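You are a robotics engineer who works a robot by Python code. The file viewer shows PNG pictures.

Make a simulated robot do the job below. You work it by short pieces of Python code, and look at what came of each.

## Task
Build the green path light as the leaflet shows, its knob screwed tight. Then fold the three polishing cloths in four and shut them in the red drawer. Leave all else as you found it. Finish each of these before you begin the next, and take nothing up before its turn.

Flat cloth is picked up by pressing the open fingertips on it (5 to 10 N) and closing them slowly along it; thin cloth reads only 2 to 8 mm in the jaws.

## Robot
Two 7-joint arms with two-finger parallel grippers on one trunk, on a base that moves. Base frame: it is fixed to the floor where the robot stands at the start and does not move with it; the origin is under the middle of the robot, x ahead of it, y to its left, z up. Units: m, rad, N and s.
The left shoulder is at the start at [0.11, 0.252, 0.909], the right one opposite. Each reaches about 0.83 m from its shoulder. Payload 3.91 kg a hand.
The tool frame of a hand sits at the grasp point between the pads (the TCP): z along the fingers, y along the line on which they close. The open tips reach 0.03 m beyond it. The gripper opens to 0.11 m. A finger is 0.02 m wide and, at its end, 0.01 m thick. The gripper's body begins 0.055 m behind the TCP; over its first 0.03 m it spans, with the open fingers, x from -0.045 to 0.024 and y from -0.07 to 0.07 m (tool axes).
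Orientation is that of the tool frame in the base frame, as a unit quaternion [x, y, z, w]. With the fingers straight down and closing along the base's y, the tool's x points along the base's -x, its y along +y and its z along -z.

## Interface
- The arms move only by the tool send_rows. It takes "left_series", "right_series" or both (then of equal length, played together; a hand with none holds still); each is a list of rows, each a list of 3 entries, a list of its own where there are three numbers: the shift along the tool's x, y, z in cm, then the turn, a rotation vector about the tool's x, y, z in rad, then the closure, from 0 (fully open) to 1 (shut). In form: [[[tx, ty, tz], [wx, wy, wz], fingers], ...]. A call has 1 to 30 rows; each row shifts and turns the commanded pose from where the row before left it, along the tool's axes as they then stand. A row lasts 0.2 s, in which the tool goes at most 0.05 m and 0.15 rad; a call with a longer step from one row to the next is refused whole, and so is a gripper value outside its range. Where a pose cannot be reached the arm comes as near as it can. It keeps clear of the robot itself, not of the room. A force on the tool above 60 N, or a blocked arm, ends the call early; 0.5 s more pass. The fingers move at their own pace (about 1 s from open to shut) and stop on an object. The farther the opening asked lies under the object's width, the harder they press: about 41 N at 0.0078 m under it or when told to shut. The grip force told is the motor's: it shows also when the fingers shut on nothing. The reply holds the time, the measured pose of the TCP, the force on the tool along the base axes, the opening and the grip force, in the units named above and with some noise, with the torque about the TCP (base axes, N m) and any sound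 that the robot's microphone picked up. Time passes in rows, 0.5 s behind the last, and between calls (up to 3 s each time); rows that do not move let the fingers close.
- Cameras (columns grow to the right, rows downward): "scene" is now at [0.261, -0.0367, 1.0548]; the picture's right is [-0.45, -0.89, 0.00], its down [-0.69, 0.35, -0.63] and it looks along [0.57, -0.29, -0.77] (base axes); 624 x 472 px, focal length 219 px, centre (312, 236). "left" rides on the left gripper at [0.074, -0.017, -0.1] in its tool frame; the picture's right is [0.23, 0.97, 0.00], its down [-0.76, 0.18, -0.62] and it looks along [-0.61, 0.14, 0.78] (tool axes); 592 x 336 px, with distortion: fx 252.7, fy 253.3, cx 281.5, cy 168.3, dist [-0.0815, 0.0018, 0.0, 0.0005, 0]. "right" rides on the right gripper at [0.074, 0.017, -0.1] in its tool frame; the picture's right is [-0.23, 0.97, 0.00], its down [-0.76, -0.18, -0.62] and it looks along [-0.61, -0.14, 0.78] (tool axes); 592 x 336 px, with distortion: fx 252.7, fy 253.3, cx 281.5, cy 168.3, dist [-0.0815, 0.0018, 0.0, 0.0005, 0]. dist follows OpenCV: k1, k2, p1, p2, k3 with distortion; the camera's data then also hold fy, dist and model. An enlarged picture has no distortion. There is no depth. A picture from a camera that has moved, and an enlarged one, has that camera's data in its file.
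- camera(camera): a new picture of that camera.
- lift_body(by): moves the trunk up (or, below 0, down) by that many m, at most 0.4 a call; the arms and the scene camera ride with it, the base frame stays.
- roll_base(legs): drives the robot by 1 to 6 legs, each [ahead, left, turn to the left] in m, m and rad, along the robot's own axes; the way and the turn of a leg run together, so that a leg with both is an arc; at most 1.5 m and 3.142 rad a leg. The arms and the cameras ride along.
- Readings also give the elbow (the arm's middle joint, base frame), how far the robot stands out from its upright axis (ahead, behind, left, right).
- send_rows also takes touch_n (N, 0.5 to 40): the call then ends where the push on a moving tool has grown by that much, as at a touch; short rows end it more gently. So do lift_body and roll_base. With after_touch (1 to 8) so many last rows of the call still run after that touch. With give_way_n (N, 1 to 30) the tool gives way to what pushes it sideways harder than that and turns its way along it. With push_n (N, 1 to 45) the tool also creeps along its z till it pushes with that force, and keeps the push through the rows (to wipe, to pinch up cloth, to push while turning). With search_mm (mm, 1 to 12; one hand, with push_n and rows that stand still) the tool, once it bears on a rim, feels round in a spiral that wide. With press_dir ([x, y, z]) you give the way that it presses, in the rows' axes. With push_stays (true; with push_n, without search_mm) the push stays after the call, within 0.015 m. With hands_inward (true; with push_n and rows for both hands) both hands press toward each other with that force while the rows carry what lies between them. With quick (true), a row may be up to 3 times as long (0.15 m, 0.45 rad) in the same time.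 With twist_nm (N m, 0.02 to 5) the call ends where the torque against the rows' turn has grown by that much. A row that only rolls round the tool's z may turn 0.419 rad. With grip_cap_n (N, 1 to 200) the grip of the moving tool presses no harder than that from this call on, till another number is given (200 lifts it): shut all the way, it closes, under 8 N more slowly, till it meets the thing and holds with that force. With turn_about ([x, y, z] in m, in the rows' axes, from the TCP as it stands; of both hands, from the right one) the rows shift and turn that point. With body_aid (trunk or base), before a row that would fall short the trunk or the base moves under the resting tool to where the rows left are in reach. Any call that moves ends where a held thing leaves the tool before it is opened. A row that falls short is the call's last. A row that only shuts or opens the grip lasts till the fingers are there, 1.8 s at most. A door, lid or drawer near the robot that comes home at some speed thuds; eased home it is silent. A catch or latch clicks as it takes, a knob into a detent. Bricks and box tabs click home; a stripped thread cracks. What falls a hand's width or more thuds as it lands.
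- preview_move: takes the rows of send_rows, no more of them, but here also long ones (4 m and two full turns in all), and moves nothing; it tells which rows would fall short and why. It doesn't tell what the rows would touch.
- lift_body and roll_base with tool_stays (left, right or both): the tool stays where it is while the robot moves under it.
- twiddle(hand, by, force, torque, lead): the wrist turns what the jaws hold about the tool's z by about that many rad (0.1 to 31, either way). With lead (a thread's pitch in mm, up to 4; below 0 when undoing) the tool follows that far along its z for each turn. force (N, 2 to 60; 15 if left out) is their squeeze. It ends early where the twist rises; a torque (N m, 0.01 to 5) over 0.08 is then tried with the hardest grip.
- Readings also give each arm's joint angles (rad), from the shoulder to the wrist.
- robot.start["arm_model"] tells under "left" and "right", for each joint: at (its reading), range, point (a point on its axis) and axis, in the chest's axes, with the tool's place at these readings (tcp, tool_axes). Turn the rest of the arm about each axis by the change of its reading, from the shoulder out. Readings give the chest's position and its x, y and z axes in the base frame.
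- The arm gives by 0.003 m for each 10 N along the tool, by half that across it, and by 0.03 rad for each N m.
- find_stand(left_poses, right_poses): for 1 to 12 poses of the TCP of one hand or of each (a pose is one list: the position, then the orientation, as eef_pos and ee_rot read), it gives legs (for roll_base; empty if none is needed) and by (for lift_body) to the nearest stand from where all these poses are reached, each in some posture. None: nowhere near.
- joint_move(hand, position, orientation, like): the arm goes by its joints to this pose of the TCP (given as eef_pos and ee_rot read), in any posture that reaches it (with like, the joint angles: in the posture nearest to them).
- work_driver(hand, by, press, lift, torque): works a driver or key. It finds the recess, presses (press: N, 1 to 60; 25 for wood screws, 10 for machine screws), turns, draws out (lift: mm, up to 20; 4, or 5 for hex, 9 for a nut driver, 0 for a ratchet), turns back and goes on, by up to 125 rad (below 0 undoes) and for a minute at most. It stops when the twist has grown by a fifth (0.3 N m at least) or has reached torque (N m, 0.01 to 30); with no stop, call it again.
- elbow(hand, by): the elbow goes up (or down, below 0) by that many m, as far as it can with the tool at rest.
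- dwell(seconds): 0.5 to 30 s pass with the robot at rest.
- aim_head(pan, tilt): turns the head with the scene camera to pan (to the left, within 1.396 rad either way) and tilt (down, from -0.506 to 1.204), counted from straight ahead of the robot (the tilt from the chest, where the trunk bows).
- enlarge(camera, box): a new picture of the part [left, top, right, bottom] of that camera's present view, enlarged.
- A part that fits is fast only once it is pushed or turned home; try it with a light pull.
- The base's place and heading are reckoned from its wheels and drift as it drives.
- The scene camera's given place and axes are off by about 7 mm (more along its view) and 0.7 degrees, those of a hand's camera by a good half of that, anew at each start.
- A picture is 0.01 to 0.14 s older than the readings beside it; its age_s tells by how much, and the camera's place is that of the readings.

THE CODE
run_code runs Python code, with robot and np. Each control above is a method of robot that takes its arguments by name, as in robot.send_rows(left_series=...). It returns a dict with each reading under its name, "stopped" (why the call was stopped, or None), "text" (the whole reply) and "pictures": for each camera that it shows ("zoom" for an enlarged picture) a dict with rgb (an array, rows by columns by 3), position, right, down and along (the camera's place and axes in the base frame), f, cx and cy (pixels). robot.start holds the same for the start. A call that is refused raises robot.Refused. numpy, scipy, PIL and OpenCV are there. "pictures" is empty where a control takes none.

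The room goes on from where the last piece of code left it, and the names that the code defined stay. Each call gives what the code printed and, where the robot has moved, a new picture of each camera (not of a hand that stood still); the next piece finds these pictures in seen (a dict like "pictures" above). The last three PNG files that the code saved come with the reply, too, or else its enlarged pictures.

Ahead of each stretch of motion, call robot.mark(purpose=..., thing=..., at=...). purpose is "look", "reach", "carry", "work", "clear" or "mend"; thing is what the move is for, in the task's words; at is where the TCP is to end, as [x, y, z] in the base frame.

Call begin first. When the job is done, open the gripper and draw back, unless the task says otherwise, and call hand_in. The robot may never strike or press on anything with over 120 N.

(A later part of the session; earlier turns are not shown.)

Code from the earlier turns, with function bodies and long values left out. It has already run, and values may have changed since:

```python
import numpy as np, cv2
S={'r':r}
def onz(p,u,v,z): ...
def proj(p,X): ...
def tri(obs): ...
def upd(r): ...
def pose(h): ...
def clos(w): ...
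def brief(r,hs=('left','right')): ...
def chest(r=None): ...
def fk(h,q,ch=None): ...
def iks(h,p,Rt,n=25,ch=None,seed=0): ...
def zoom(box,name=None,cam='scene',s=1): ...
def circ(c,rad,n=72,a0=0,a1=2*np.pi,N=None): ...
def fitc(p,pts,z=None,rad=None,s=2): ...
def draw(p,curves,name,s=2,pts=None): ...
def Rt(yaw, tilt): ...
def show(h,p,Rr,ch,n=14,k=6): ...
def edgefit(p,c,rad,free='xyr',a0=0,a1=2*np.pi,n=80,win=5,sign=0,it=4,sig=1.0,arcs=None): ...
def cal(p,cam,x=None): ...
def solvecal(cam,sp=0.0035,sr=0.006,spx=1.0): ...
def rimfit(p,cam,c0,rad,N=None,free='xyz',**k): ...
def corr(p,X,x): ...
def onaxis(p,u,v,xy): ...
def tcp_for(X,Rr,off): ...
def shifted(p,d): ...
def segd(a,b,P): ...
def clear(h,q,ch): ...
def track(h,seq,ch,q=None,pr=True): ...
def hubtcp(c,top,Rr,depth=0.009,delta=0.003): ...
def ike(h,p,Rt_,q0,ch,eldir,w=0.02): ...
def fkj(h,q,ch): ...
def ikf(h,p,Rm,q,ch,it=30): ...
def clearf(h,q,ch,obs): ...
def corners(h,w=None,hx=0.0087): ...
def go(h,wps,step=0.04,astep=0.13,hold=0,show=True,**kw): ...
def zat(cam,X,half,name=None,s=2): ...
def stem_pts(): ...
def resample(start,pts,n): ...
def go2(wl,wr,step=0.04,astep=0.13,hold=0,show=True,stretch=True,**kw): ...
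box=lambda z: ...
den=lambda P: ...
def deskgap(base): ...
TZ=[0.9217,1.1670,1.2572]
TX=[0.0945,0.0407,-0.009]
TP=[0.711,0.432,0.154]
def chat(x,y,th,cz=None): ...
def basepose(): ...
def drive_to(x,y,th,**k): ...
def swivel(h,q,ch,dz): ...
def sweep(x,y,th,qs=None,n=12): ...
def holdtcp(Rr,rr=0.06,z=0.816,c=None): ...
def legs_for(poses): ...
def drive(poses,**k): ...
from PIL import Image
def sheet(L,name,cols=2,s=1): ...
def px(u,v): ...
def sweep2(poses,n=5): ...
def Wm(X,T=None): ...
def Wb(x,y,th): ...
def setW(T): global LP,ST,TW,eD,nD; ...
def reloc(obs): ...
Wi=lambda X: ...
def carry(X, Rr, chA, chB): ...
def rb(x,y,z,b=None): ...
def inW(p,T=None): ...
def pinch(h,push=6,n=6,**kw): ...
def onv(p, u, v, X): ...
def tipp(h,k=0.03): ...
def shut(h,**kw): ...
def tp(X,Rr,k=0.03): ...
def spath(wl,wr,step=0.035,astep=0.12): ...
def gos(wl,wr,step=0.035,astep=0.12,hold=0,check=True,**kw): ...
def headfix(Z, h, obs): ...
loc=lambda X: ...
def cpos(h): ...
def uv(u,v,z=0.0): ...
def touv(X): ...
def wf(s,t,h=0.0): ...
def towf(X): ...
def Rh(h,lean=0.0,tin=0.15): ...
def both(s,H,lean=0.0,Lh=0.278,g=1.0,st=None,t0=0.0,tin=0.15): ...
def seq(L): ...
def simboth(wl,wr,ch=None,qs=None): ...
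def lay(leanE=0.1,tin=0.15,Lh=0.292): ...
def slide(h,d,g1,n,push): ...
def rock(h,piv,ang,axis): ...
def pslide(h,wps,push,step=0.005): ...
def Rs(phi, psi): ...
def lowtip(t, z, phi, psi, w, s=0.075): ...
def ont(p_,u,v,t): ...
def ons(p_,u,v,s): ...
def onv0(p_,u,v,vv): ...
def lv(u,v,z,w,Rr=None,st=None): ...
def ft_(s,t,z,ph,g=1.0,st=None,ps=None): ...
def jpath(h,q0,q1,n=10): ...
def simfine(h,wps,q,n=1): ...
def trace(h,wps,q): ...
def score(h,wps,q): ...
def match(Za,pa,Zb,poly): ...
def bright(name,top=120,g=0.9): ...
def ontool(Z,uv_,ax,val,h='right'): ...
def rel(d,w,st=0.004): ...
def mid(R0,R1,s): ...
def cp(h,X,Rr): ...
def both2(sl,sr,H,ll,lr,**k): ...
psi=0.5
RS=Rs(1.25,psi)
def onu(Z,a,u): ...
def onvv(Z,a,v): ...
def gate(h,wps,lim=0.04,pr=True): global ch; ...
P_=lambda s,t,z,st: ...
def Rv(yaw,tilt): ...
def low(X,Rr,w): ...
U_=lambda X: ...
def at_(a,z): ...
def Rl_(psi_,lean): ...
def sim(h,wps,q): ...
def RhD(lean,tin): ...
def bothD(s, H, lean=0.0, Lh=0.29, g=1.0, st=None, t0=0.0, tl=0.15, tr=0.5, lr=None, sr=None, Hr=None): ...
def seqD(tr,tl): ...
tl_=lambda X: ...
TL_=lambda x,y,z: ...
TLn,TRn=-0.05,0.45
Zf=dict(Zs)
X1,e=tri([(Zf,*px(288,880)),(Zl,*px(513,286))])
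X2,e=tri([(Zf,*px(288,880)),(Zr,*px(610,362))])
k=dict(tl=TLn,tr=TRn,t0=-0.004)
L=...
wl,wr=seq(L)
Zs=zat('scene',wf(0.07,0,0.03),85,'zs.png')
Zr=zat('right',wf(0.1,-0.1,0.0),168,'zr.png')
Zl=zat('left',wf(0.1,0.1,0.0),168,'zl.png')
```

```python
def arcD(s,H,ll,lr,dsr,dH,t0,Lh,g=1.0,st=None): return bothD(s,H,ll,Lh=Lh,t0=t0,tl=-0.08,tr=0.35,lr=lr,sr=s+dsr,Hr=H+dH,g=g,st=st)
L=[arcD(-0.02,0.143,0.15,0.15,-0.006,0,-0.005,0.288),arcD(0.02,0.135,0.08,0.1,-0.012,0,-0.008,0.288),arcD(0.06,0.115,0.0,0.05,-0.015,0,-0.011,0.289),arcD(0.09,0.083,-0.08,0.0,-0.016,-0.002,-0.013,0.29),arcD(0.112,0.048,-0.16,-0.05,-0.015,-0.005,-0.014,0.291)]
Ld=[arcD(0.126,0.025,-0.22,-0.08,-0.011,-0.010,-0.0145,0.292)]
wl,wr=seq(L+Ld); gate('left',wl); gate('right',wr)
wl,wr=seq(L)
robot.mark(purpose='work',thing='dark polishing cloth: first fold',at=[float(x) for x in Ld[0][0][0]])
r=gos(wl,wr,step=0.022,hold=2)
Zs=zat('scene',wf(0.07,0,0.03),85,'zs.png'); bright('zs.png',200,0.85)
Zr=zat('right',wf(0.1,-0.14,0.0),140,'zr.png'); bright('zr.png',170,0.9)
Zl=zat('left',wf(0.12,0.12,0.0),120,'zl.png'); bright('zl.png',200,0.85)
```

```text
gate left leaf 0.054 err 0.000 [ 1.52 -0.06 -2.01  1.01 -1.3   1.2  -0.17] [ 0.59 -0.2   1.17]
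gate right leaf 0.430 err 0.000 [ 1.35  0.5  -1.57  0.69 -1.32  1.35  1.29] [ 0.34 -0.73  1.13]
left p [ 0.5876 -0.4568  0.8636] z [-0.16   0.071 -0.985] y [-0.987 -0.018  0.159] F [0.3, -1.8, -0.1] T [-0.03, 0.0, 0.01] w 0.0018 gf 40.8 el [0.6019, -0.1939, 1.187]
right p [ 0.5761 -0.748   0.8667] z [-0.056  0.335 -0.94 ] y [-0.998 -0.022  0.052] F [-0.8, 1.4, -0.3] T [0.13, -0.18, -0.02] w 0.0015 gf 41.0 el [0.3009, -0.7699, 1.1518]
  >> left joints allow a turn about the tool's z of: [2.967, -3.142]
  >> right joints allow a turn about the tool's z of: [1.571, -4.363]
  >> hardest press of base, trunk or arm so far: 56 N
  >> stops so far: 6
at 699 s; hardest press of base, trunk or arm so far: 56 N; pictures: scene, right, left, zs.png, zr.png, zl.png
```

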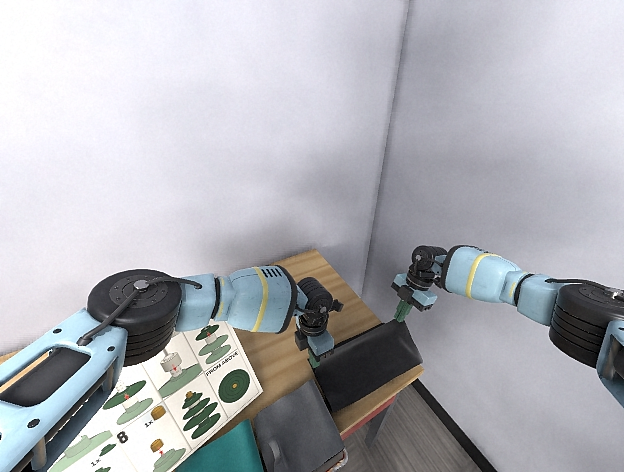

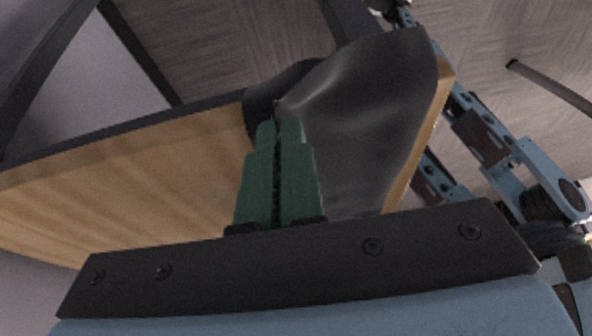

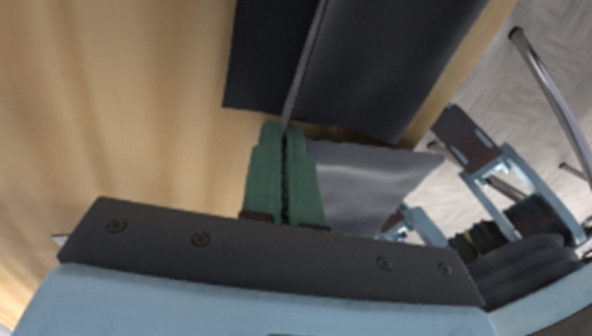

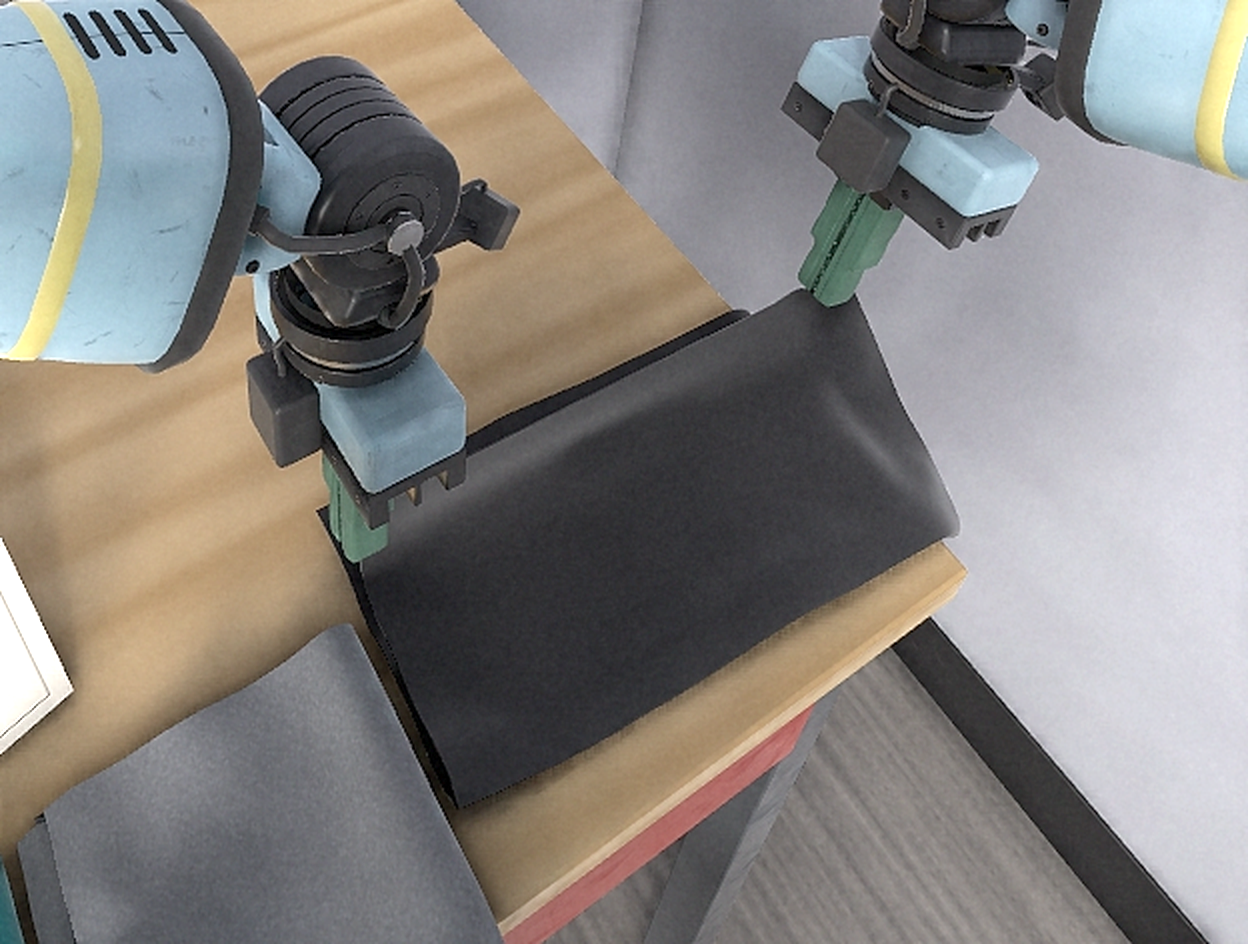

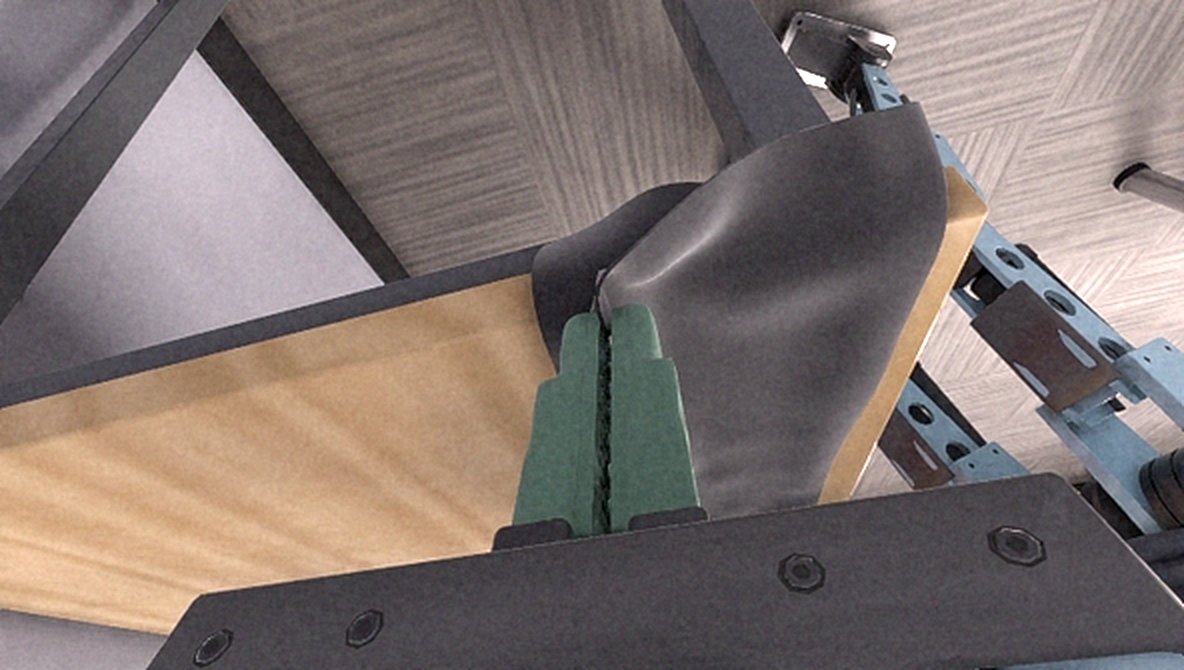

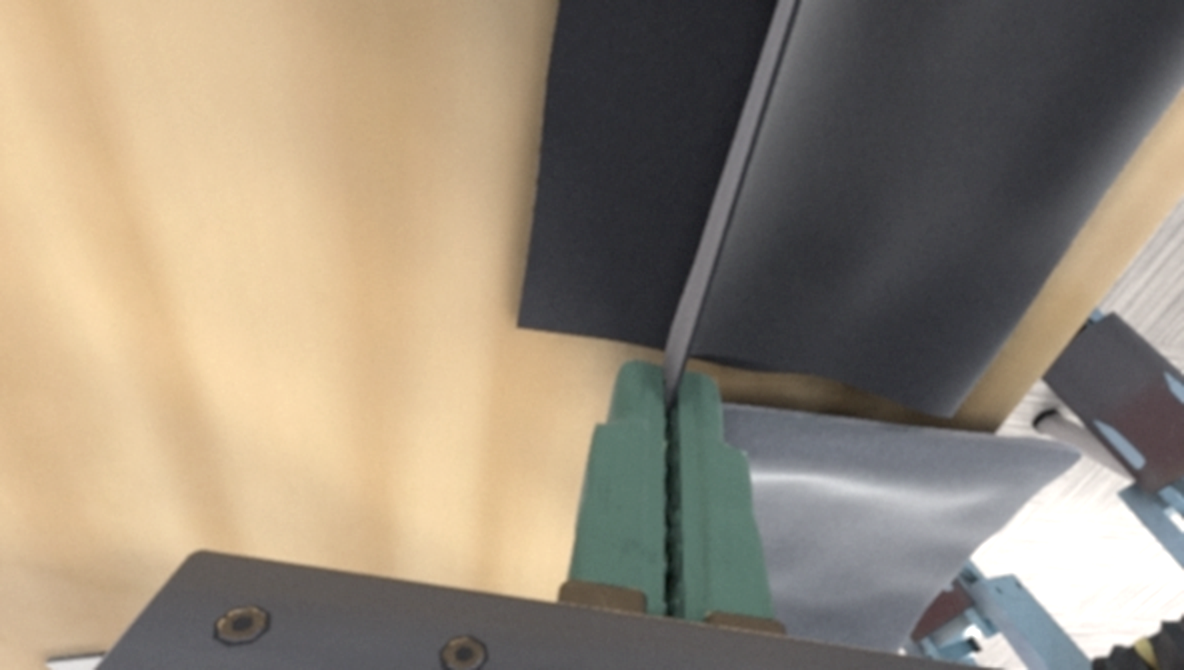

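```python
for nm,Z,pts in (('L',Zl,[(518,327,0.802),(540,150,0.802),(556,0,0.802),(950,415,0.806),(1100,205,0.806),(660,350,0.802),(760,372,0.802)]),('R',Zr,[(532,272,0.802),(553,365,0.802),(945,215,0.806),(830,470,0.806),(985,207,0.8),(0,408,0.8)])):
    for a in pts: X=onz(Z,*px(*a[:2]),a[2]); print(nm,a,U_(X),towf(X).round(3))
print(towf(cpos('left')),towf(cpos('right')),towf(tipp('left')),towf(tipp('right')))
```

```text
L (518, 327, 0.802) [0.1792 0.2577 0.002 ] [0.144 0.133 0.002]
L (540, 150, 0.802) [0.1776 0.2128 0.002 ] [0.143 0.088 0.002]
L (556, 0, 0.802) [0.1772 0.1857 0.002 ] [0.142 0.061 0.002]
L (950, 415, 0.806) [0.0383 0.2673 0.006 ] [0.003 0.142 0.006]
L (1100, 205, 0.806) [0.0365 0.1976 0.006 ] [0.001 0.073 0.006]
L (660, 350, 0.802) [0.1394 0.2592 0.002 ] [0.104 0.134 0.002]
L (760, 372, 0.802) [0.1073 0.2624 0.002 ] [0.072 0.137 0.002]
R (532, 272, 0.802) [ 0.1558 -0.0274  0.002 ] [ 0.121 -0.152  0.002]
R (553, 365, 0.802) [0.1642 0.0213 0.002 ] [ 0.129 -0.104  0.002]
R (945, 215, 0.806) [ 0.0245 -0.0117  0.006 ] [-0.011 -0.137  0.006]
R (830, 470, 0.806) [0.0324 0.1821 0.006 ] [-0.003  0.057  0.006]
R (985, 207, 0.8) [ 0.0069 -0.0048  0.    ] [-0.028 -0.13   0.   ]
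R (0, 408, 0.8) [ 0.3639 -0.0262  0.    ] [ 0.329 -0.151  0.   ]
[0.1117 0.1307 0.048 ] [ 0.0962 -0.1591  0.0428] [0.1094 0.1298 0.0341] [ 0.0959 -0.1533  0.0385]
at 699 s; hardest press of base, trunk or arm so far: 56 N; pictures: none, as the robot has not moved
```

```python
Ld=[arcD(0.129,0.025,-0.22,-0.08,-0.012,-0.010,-0.012,0.290,st=0.01),
    arcD(0.140,0.024,-0.22,-0.08,-0.012,-0.010,-0.012,0.290,g=clos(0.024),st=0.004),
    arcD(0.148,0.030,-0.20,-0.06,-0.012,-0.008,-0.012,0.290,g=clos(0.028),st=0.006),
    arcD(0.150,0.06,-0.15,0.0,-0.012,-0.004,-0.012,0.294,g=clos(0.03),st=0.018),
    arcD(0.12,0.13,0.0,0.1,-0.012,0.0,-0.02,0.31,g=clos(0.035),st=0.03)]
wl,wr=seq(Ld); gate('left',wl); gate('right',wr)
r=gos(wl,wr,step=0.02,hold=0)
Zs=zat('scene',wf(0.07,0,0.01),75,'zs.png'); bright('zs.png',200,0.85)
Zr=zat('right',wf(0.07,-0.1,0.0),140,'zr.png'); bright('zr.png',170,0.9)
Zl=zat('left',wf(0.08,0.1,0.0),140,'zl.png'); bright('zl.png',200,0.85)
```

```text
gate left leaf 0.048 err 0.000 [ 1.8   0.01 -2.02  1.41 -1.41  1.22  0.19] [ 0.61 -0.19  1.26]
gate right leaf 0.426 err 0.000 [ 1.5   0.81 -1.53  1.19 -1.31  1.31  1.45] [ 0.27 -0.8   1.19]
left p [ 0.5947 -0.452   0.946 ] z [-0.008  0.08  -0.997] y [-1.    -0.019  0.006] F [0.3, 0.3, -0.3] T [-0.04, 0.03, 0.01] w 0.0345 gf 0.0 el [0.6139, -0.1851, 1.2601]
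right p [ 0.586  -0.7645  0.9537] z [ 0.086  0.346 -0.934] y [-0.995 -0.014 -0.097] F [-0.2, -0.5, -0.1] T [0.05, -0.06, 0.01] w 0.0354 gf 0.0 el [0.268, -0.799, 1.1901]
  >> left joints allow a turn about the tool's z of: [3.142, -2.967]
  >> right joints allow a turn about the tool's z of: [1.571, -4.363]
  >> hardest press of base, trunk or arm so far: 56 N
  >> stops so far: 6
at 702 s; hardest press of base, trunk or arm so far: 56 N; pictures: scene, right, left, zs.png, zr.png, zl.png
```

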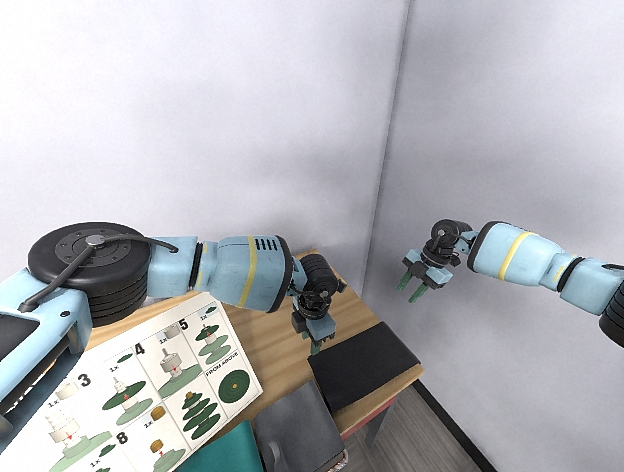

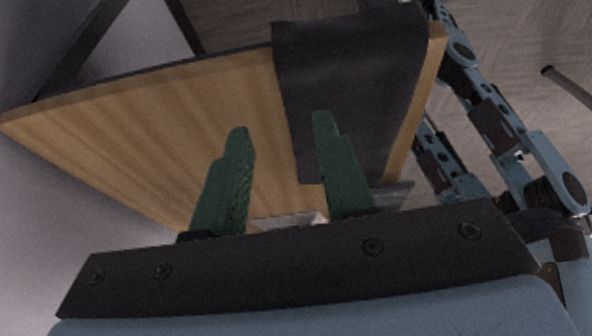

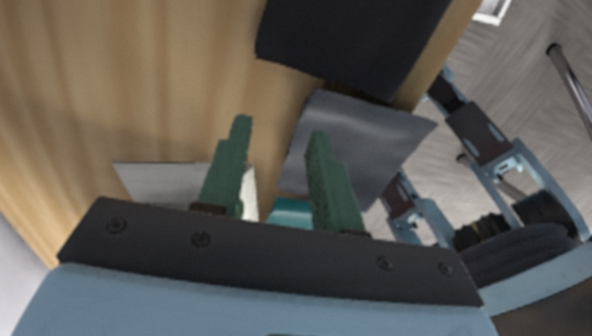

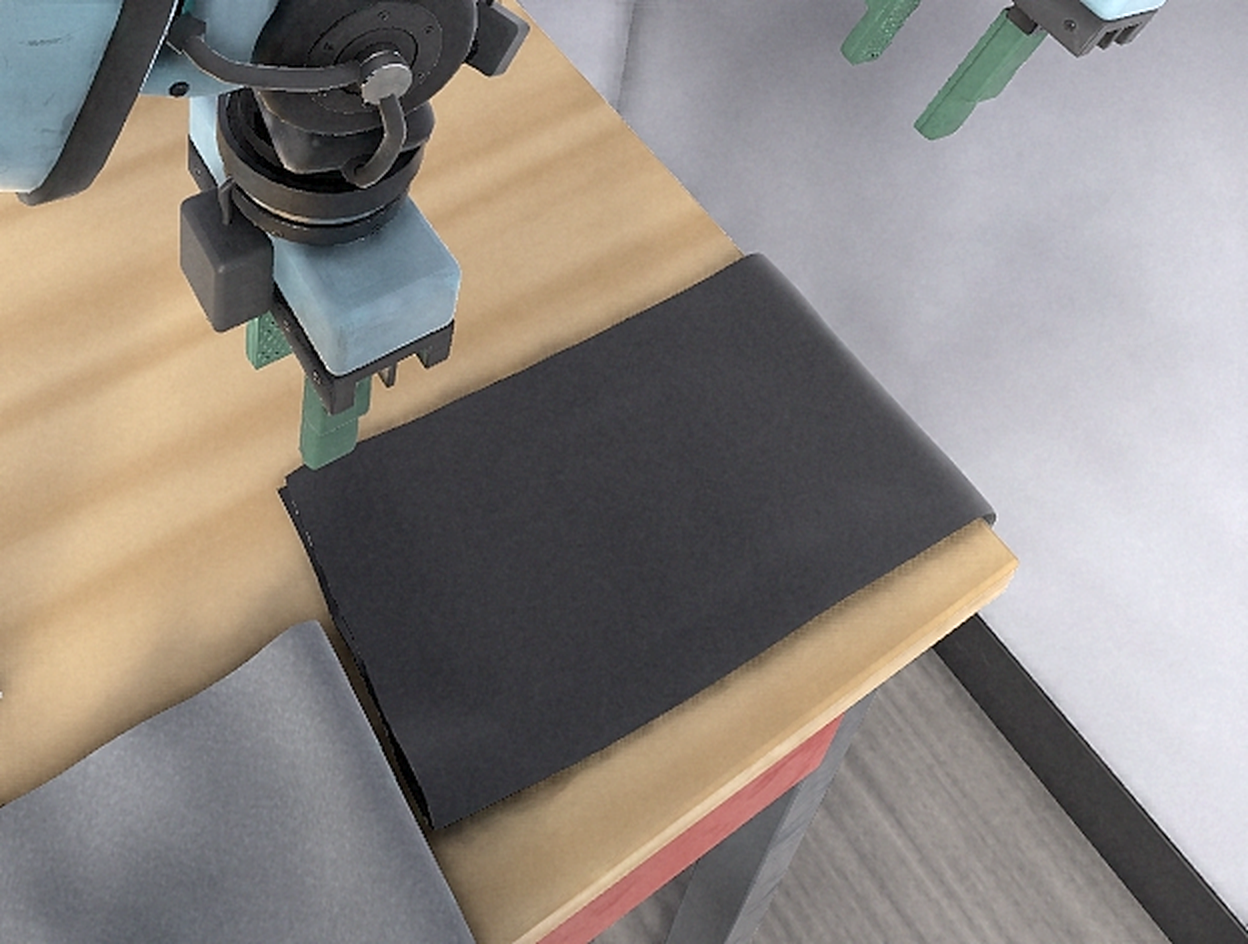

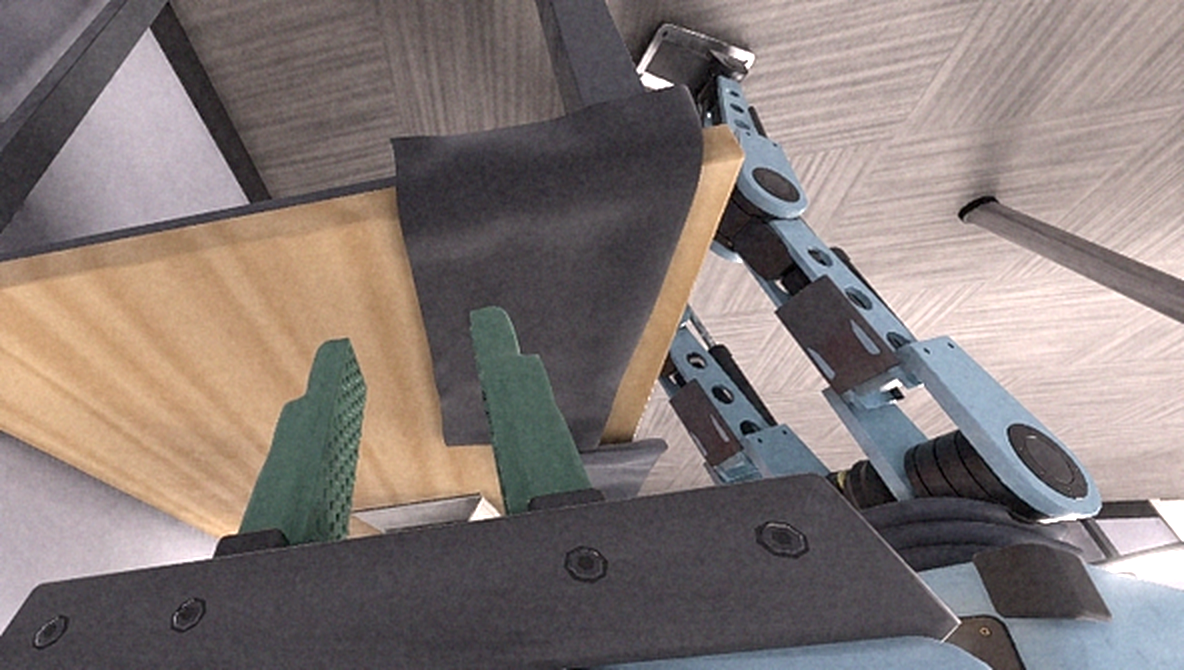

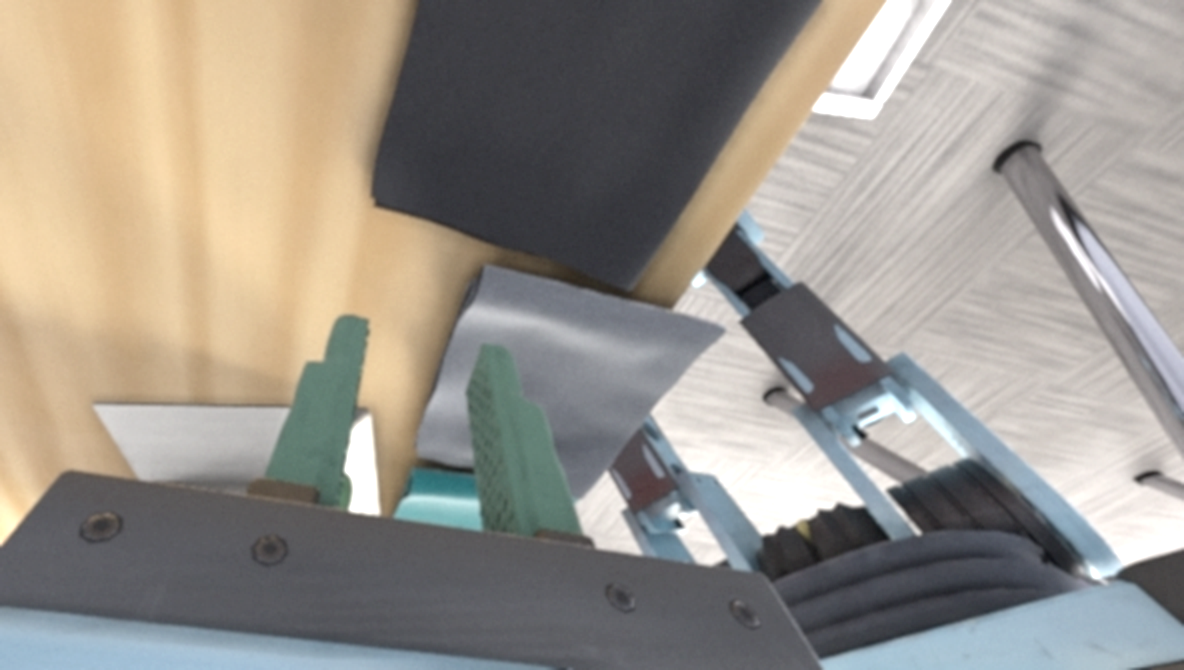

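```python
Zr1=Zr
for a in [(392,138),(450,137),(520,125),(600,103),(685,86)]: print(a,onvv(Zr,a,-0.010),onvv(Zr,a,-0.02))
print('top far/near at edge',U_(onz(Zr,*px(399,215),0.803)),U_(onz(Zr,*px(702,160),0.805)),'corner',U_(onz(Zr,*px(744,160),0.80)), 'edge', U_(onz(Zr,*px(0,317),0.80)))
print('left end',U_(onz(Zl,*px(374,200),0.803)),U_(onz(Zl,*px(628,290),0.806)),U_(onz(Zr,*px(445,444),0.803)),U_(onz(Zr,*px(598,445),0.806)))
print(psi, RS.as_quat(), Rs(1.25,0.5).as_quat())
ch=chest(); qR=np.array(S['r']['right_joint angles']); U=0.09; RS=Rs(1.25,0.5)
tipsR=[(-0.06,0.032,0.075),(-0.055,-0.048,0.075),(-0.005,-0.05,0.08),(-0.03,0.005,0.02)]
trace('right',[lv(U,*t_) for t_ in tipsR],qR)
```

```text
(392, 138) [ 0.1716 -0.01   -0.0611] [ 0.1681 -0.02   -0.0421]
(450, 137) [ 0.1379 -0.01   -0.0497] [ 0.1367 -0.02   -0.0315]
(520, 125) [ 0.1001 -0.01   -0.0472] [ 0.1016 -0.02   -0.0292]
(600, 103) [ 0.0586 -0.01   -0.0522] [ 0.0629 -0.02   -0.0339]
(685, 86) [ 0.0179 -0.01   -0.0515] [ 0.025  -0.02   -0.0332]
top far/near at edge [ 0.1663 -0.0051  0.003 ] [ 0.0242 -0.0068  0.005 ] corner [0.0031 0.0007 0.    ] edge [0.4548 0.0201 0.    ]
left end [0.1818 0.2543 0.003 ] [0.0415 0.2673 0.006 ] [0.1841 0.2577 0.003 ] [0.0372 0.28   0.006 ]
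0.5 [-0.787   0.1377 -0.1955  0.5687] [-0.787   0.1377 -0.1955  0.5687]
   [ 0.52  -0.784  0.876] e 0.000 mg 0.49 leaf 0.468 [ 0.93  0.76 -0.98  0.66 -0.62  1.52 -0.62] el [ 0.22 -0.77  1.07]
   [ 0.52  -0.779  0.796] e 0.018 mg 0.26 leaf 0.488 [ 0.93  0.56 -0.96  0.29 -0.69  1.57 -0.82] el [ 0.26 -0.73  1.05]
   [ 0.519 -0.728  0.796] e 0.000 mg 0.37 leaf 0.450 [ 0.83  0.6  -0.95  0.52 -0.67  1.47 -0.76] el [ 0.24 -0.73  1.03]
   [ 0.52  -0.762  0.823] e 0.000 mg 0.36 leaf 0.462 [ 0.92  0.6  -0.96  0.39 -0.68  1.58 -0.76] el [ 0.26 -0.74  1.05]
at 702 s; hardest press of base, trunk or arm so far: 56 N; pictures: none, as the robot has not moved
```

```python
ch=chest(); qL=np.array(S['r']['left_joint angles']); bp=basepose(); print(bp,TZ,TX,TP)
for P,Rr in (([0.66,-0.28,1.27],Rt(-1.2,0.8)),([0.62,-0.25,1.25],Rt(-1.1,0.6)),([0.58,-0.22,1.22],Rt(-1.0,0.7))):
    ch=chest(); q=trace('left',[(np.array([0.59,-0.43,1.02]),mid(pose('left')[1],Rr,0.25),1),(np.array(P),Rr,1)],qL)
    ch2=chat(*bp,cz=1.253-0.07); q2,e,mg=ikf('left',np.array(P)-[0,0,0.07],Rr.as_matrix(),q,ch2); print('  low',q2.round(2),round(mg,2),fkj('left',q2,ch2)[2][3].round(2),np.round(clearf('left',q2,ch2,stem_pts()),3))
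    q3=swivel('left',q2,ch2,-0.1); print('  elbow 0.1 lower',np.round(clearf('left',q3,ch2,stem_pts()),3))
ch=chest()
```

```text
[ 0.2082 -0.2656 -0.3864] [0.9217, 1.167, 1.2572] [0.0945, 0.0407, -0.009] [0.711, 0.432, 0.154]
   [ 0.59 -0.43  1.02] e 0.000 mg 0.46 leaf 0.122 [ 1.97  0.21 -1.96  1.75 -1.48  1.08  0.41] el [ 0.63 -0.12  1.31]
   [ 0.66 -0.28  1.27] e 0.000 mg 0.34 leaf 0.106 [ 2.32  1.03 -1.73  2.17 -1.43  0.94  0.42] el [0.57 0.15 1.35]
  low [ 2.51  1.08 -1.62  2.29 -1.44  1.01  0.5 ] 0.23 [0.6  0.15 1.27] [0.279 0.15 ]
  elbow 0.1 lower [0.263 0.046]
   [ 0.59 -0.43  1.02] e 0.000 mg 0.46 leaf 0.124 [ 1.98  0.19 -1.96  1.72 -1.44  1.13  0.42] el [ 0.63 -0.13  1.31]
   [ 0.62 -0.25  1.25] e 0.000 mg 0.23 leaf 0.109 [ 2.43  1.02 -1.77  2.28 -1.37  1.13  0.59] el [0.56 0.15 1.37]
  low [ 2.61  1.07 -1.65  2.39 -1.35  1.2   0.67] 0.13 [0.59 0.15 1.29] [0.29  0.153]
  elbow 0.1 lower [0.273 0.061]
   [ 0.59 -0.43  1.02] e 0.000 mg 0.46 leaf 0.124 [ 1.98  0.19 -1.97  1.74 -1.47  1.11  0.46] el [ 0.63 -0.13  1.32]
   [ 0.58 -0.22  1.22] e 0.011 mg 0.01 leaf 0.106 [ 2.49  1.15 -1.84  2.51 -1.52  1.08  0.81] el [0.54 0.19 1.35]
  low [ 2.69  1.16 -1.73  2.51 -1.36  1.17  0.78] 0.01 [0.57 0.17 1.28] [0.268 0.143]
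  elbow 0.1 lower [0.268 0.143]
at 702 s; hardest press of base, trunk or arm so far: 56 N; pictures: none, as the robot has not moved
```

```python
Rr=Rt(-1.2,0.6); U=0.093
wl=[(np.array([0.60,-0.43,1.04]),mid(pose('left')[1],Rr,0.25),None),(np.array([0.66,-0.35,1.33]),Rr,None)]
E_=lv(U,-0.065,0.022,0.075); pR,RR=pose('right')
wr=[(pR+(E_[0]-pR)*0.4+[0,-0.02,0.01],mid(RR,E_[1],0.45),clos(0.05)),E_]
qL2=gate('left',wl); qR2=gate('right',wr)
ch2=chat(*bp,cz=1.253-0.07); q2,e,mg=ikf('left',wl[-1][0]-[0,0,0.07],Rr.as_matrix(),qL2,ch2); print(q2.round(2),fkj('left',q2,ch2)[2][3].round(2),np.round(clearf('left',q2,ch2,stem_pts()),3),np.round(clearf('left',swivel('left',q2,ch2,-0.1),ch2,stem_pts()),3))
assert clearf('left',swivel('left',q2,ch2,-0.1),ch2,stem_pts())[1]>0.08
robot.mark(purpose='reach',thing='dark polishing cloth, its drooping end',at=[float(x) for x in lv(U,-0.03,0.005,0.02)[0]])
r=gos(wl,wr,step=0.04,astep=0.14)
if not r['bad']:
    r=upd(robot.lift_body(by=-0.07)); brief(r); ch=chest()
    for h in ('left','right'): print(h,np.round(r[h+'_joint angles'],2),np.round(clearf(h,np.array(r[h+'_joint angles']),ch,stem_pts()),3))
    Zr=zat('right',uv(0.09,-0.01,-0.02),150,'zr.png'); bright('zr.png',170,0.9)
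    Zs=zat('scene',uv(0.09,0.02,0.0),70,'zs.png'); bright('zs.png',200,0.85)
    print(U_(corners('right')[2]),U_(corners('right')[3]))
```

```text
gate left leaf 0.123 err 0.000 [ 2.37  0.67 -1.64  1.82 -1.23  1.2   0.39] [0.59 0.05 1.41]
gate right leaf 0.470 err 0.000 [ 0.97  0.69 -0.99  0.5  -0.64  1.58 -0.67] [ 0.24 -0.76  1.07]
[ 2.57  0.72 -1.55  1.93 -1.25  1.26  0.49] [0.63 0.05 1.33] [0.397 0.193] [0.396 0.105]
left p [ 0.6583 -0.3508  1.3313] z [ 0.206 -0.526 -0.825] y [-0.934 -0.358 -0.004] F [0.2, 0.1, -0.2] T [-0.02, 0.0, -0.02] w 0.0345 gf 0.0 el [0.5951, 0.047, 1.411]
right p [ 0.5232 -0.788   0.8653] z [ 0.462  0.844 -0.27 ] y [ 0.012 -0.311 -0.95 ] F [-0.4, -0.3, -0.2] T [0.02, -0.06, -0.01] w 0.0753 gf 0.0 el [0.2488, -0.756, 1.0701]
  >> left joints allow a turn about the tool's z of: [3.316, -2.967]
  >> right joints allow a turn about the tool's z of: [3.84, -2.269]
  >> hardest press of base, trunk or arm so far: 56 N
  >> stops so far: 6
left p [ 0.6577 -0.3507  1.263 ] z [ 0.207 -0.529 -0.823] y [-0.933 -0.361 -0.003] F [0.6, 0.5, 0.0] T [-0.05, 0.06, -0.06] w 0.0345 gf 0.1 el [0.67, 0.0079, 1.258]
right p [ 0.5235 -0.7891  0.7976] z [ 0.46   0.843 -0.279] y [ 0.006 -0.318 -0.948] F [0.0, -0.3, -0.2] T [0.02, -0.04, 0.04] w 0.0753 gf 0.1 el [0.207, -0.7901, 0.9821]
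  >> hardest press of base, trunk or arm so far: 56 N
  >> stops so far: 6
left [ 2.23  0.63 -1.07  1.93 -1.45  1.58  0.57] [0.392 0.129]
right [ 0.96  0.84 -0.74  0.9  -0.74  1.47 -0.55] [0.951 0.508]
[ 0.101  -0.0694 -0.0452] [ 0.0857 -0.0615 -0.0478]
at 707 s; hardest press of base, trunk or arm so far: 56 N; pictures: scene, right, left, zr.png, zs.png
```

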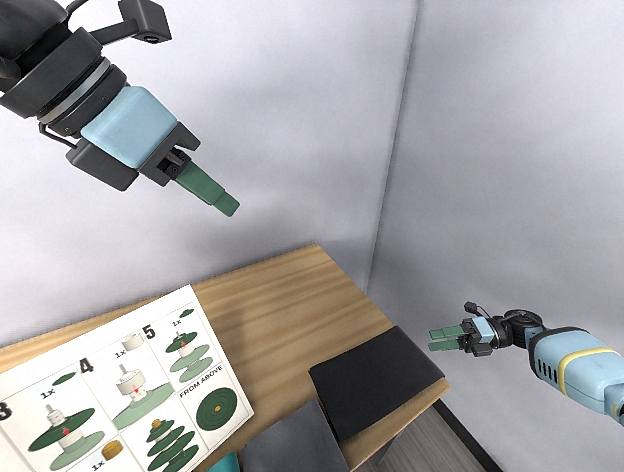

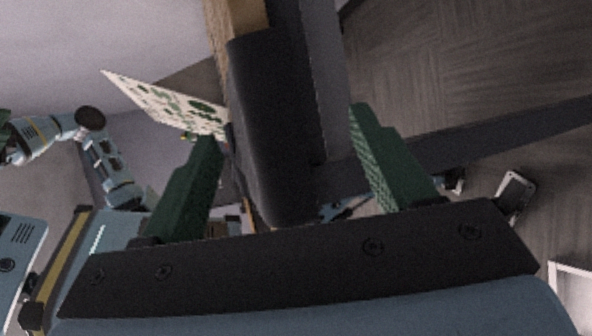

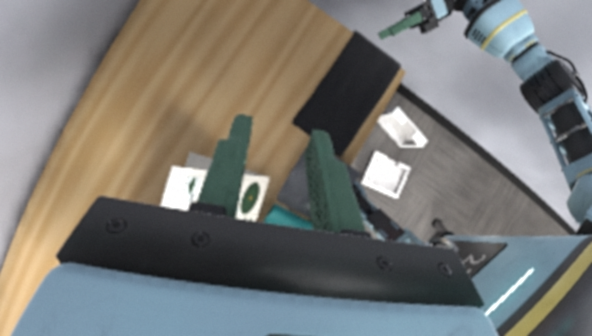

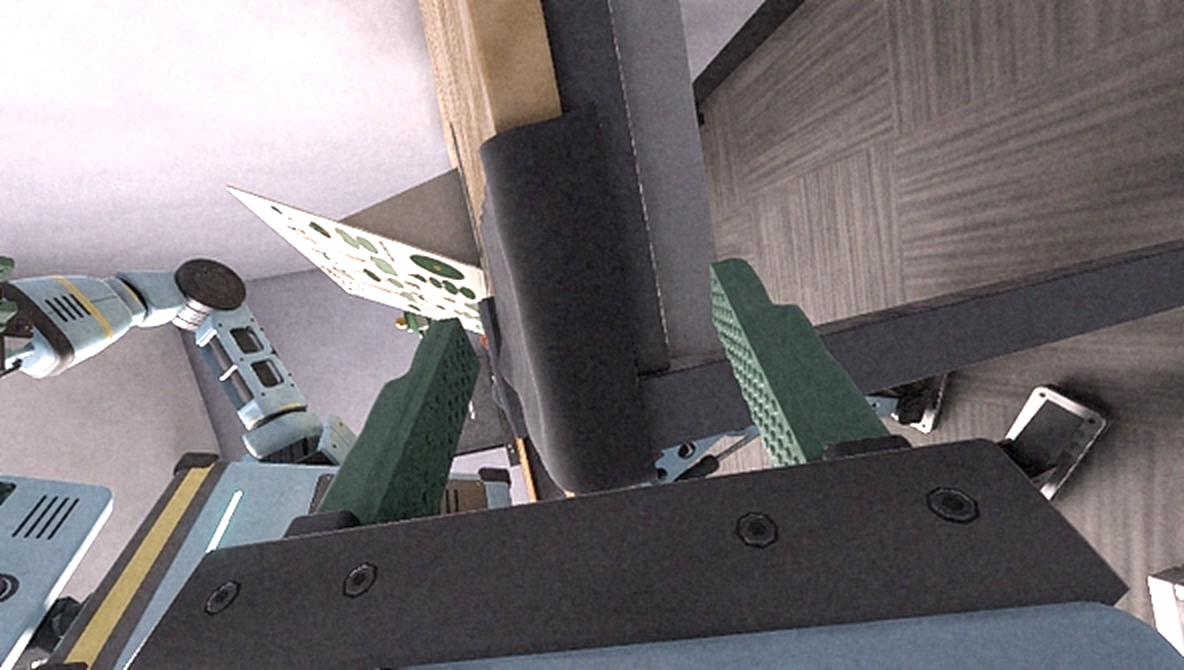

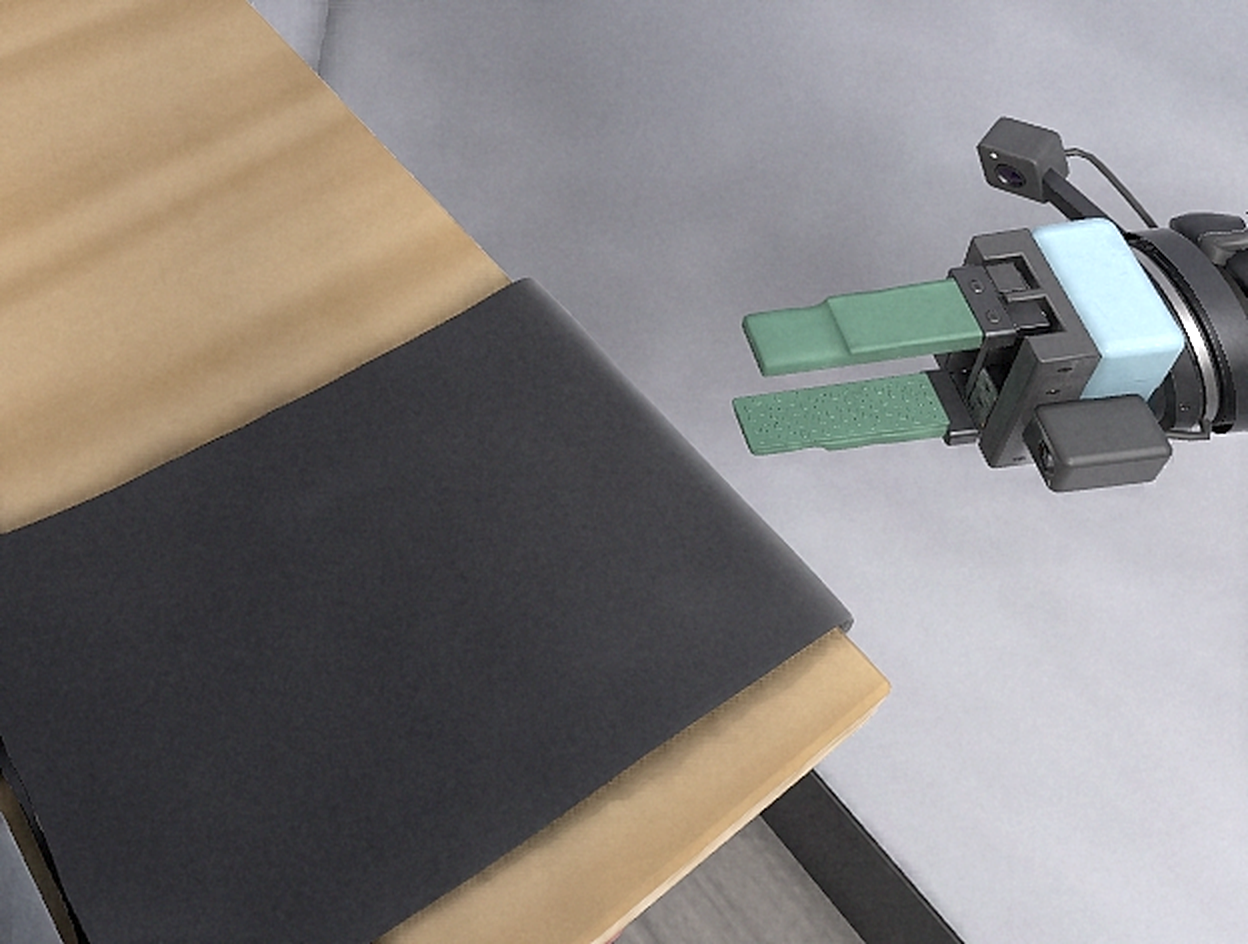

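```python
Zr=zat('right',uv(0.095,-0.01,-0.025),110,'zr.png')
ims=[np.array(Image.open('zr.png')).astype(float)]
for i in range(5):
    zat('right',uv(0.095,-0.01,-0.025),110,'zr.png'); ims.append(np.array(Image.open('zr.png')).astype(float))
im=np.mean(ims,0); Image.fromarray(np.clip((im-15)*255/60,0,255).astype(np.uint8)).save('zr.png')
for v_,z_ in ((-0.01,-0.047),(-0.015,-0.038),(-0.02,-0.029),(0,-0.025),(0,0)): print(v_,z_,((proj(Zr,[uv(0.1,v_,z_),uv(0.17,v_,z_)])+0.25)*2).round(0).tolist())
```

```text
-0.01 -0.047 [[663.0, 317.0], [615.0, 42.0]]
-0.015 -0.038 [[637.0, 323.0], [586.0, 37.0]]
-0.02 -0.029 [[610.0, 328.0], [555.0, 32.0]]
0 -0.025 [[577.0, 335.0], [525.0, 69.0]]
0 0 [[489.0, 353.0], [431.0, 82.0]]
at 707 s; hardest press of base, trunk or arm so far: 56 N; pictures: zr.png
```

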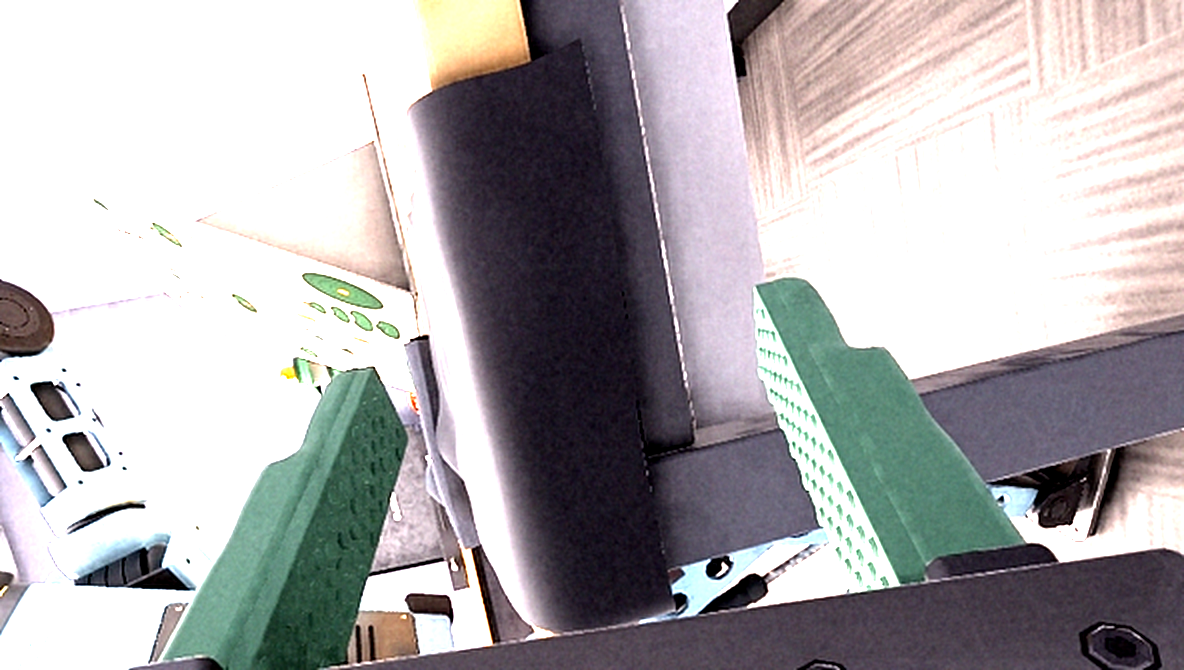

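```python
X,e=tri([(Zr1,*px(392,138)),(Zr,*px(581,41))]); print(U_(X),e)
X,e=tri([(Zr1,*px(685,86)),(Zr,*px(675,612))]); print(U_(X),e)
m=match(Zr1,(520,125),Zr,[(581,41),(610,200),(632,340),(650,490),(675,612)]); print(m[0],U_(m[1]))
assert -0.045<U_(m[1])[2]<-0.028
wv=lambda z:max(0.02,(0.024-z)/0.947)
P=[(-0.03,-0.053,0.02),(0.001,-0.053,0.012),(0.001,-0.043,0.006),(-0.011,-0.036,0.006),(-0.021,-0.026,0.006),(-0.027,-0.014,0.006),(-0.030,-0.003,0.006),(-0.029,0.005,0.006)]
wps=[lv(U,v_,z_,wv(z_),st=s_) for v_,z_,s_ in P]
gate('right',wps); r=go('right',wps,hold=1)
Zr=zat('right',uv(0.095,-0.025,0.005),130,'zr.png'); bright('zr.png',110,0.9)
Zs=zat('scene',uv(0.09,-0.01,0.0),50,'zs.png'); bright('zs.png',200,0.85)
```

```text
[ 0.1661 -0.0243 -0.0337] [0.0005, 0.0005]
[ 0.024  -0.0209 -0.0322] [0.0014, 0.0014]
0.0001101231818212439 [ 0.101  -0.0166 -0.0354]
gate right leaf 0.443 err 0.000 [ 0.87  0.93 -0.72  1.16 -0.7   1.33 -0.45] [ 0.18 -0.8   0.99]
right p [ 0.5219 -0.7613  0.8217] z [ 0.468  0.841 -0.272] y [ 0.006 -0.311 -0.95 ] F [-0.4, -0.2, -0.1] T [0.0, -0.05, -0.03] w 0.0201 gf 0.1 el [0.1739, -0.7979, 0.989]
  >> right joints allow a turn about the tool's z of: [3.665, -2.618]
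  >> hardest press of base, trunk or arm so far: 56 N
  >> stops so far: 6
at 711 s; hardest press of base, trunk or arm so far: 56 N; pictures: scene, right, zr.png, zs.png
```

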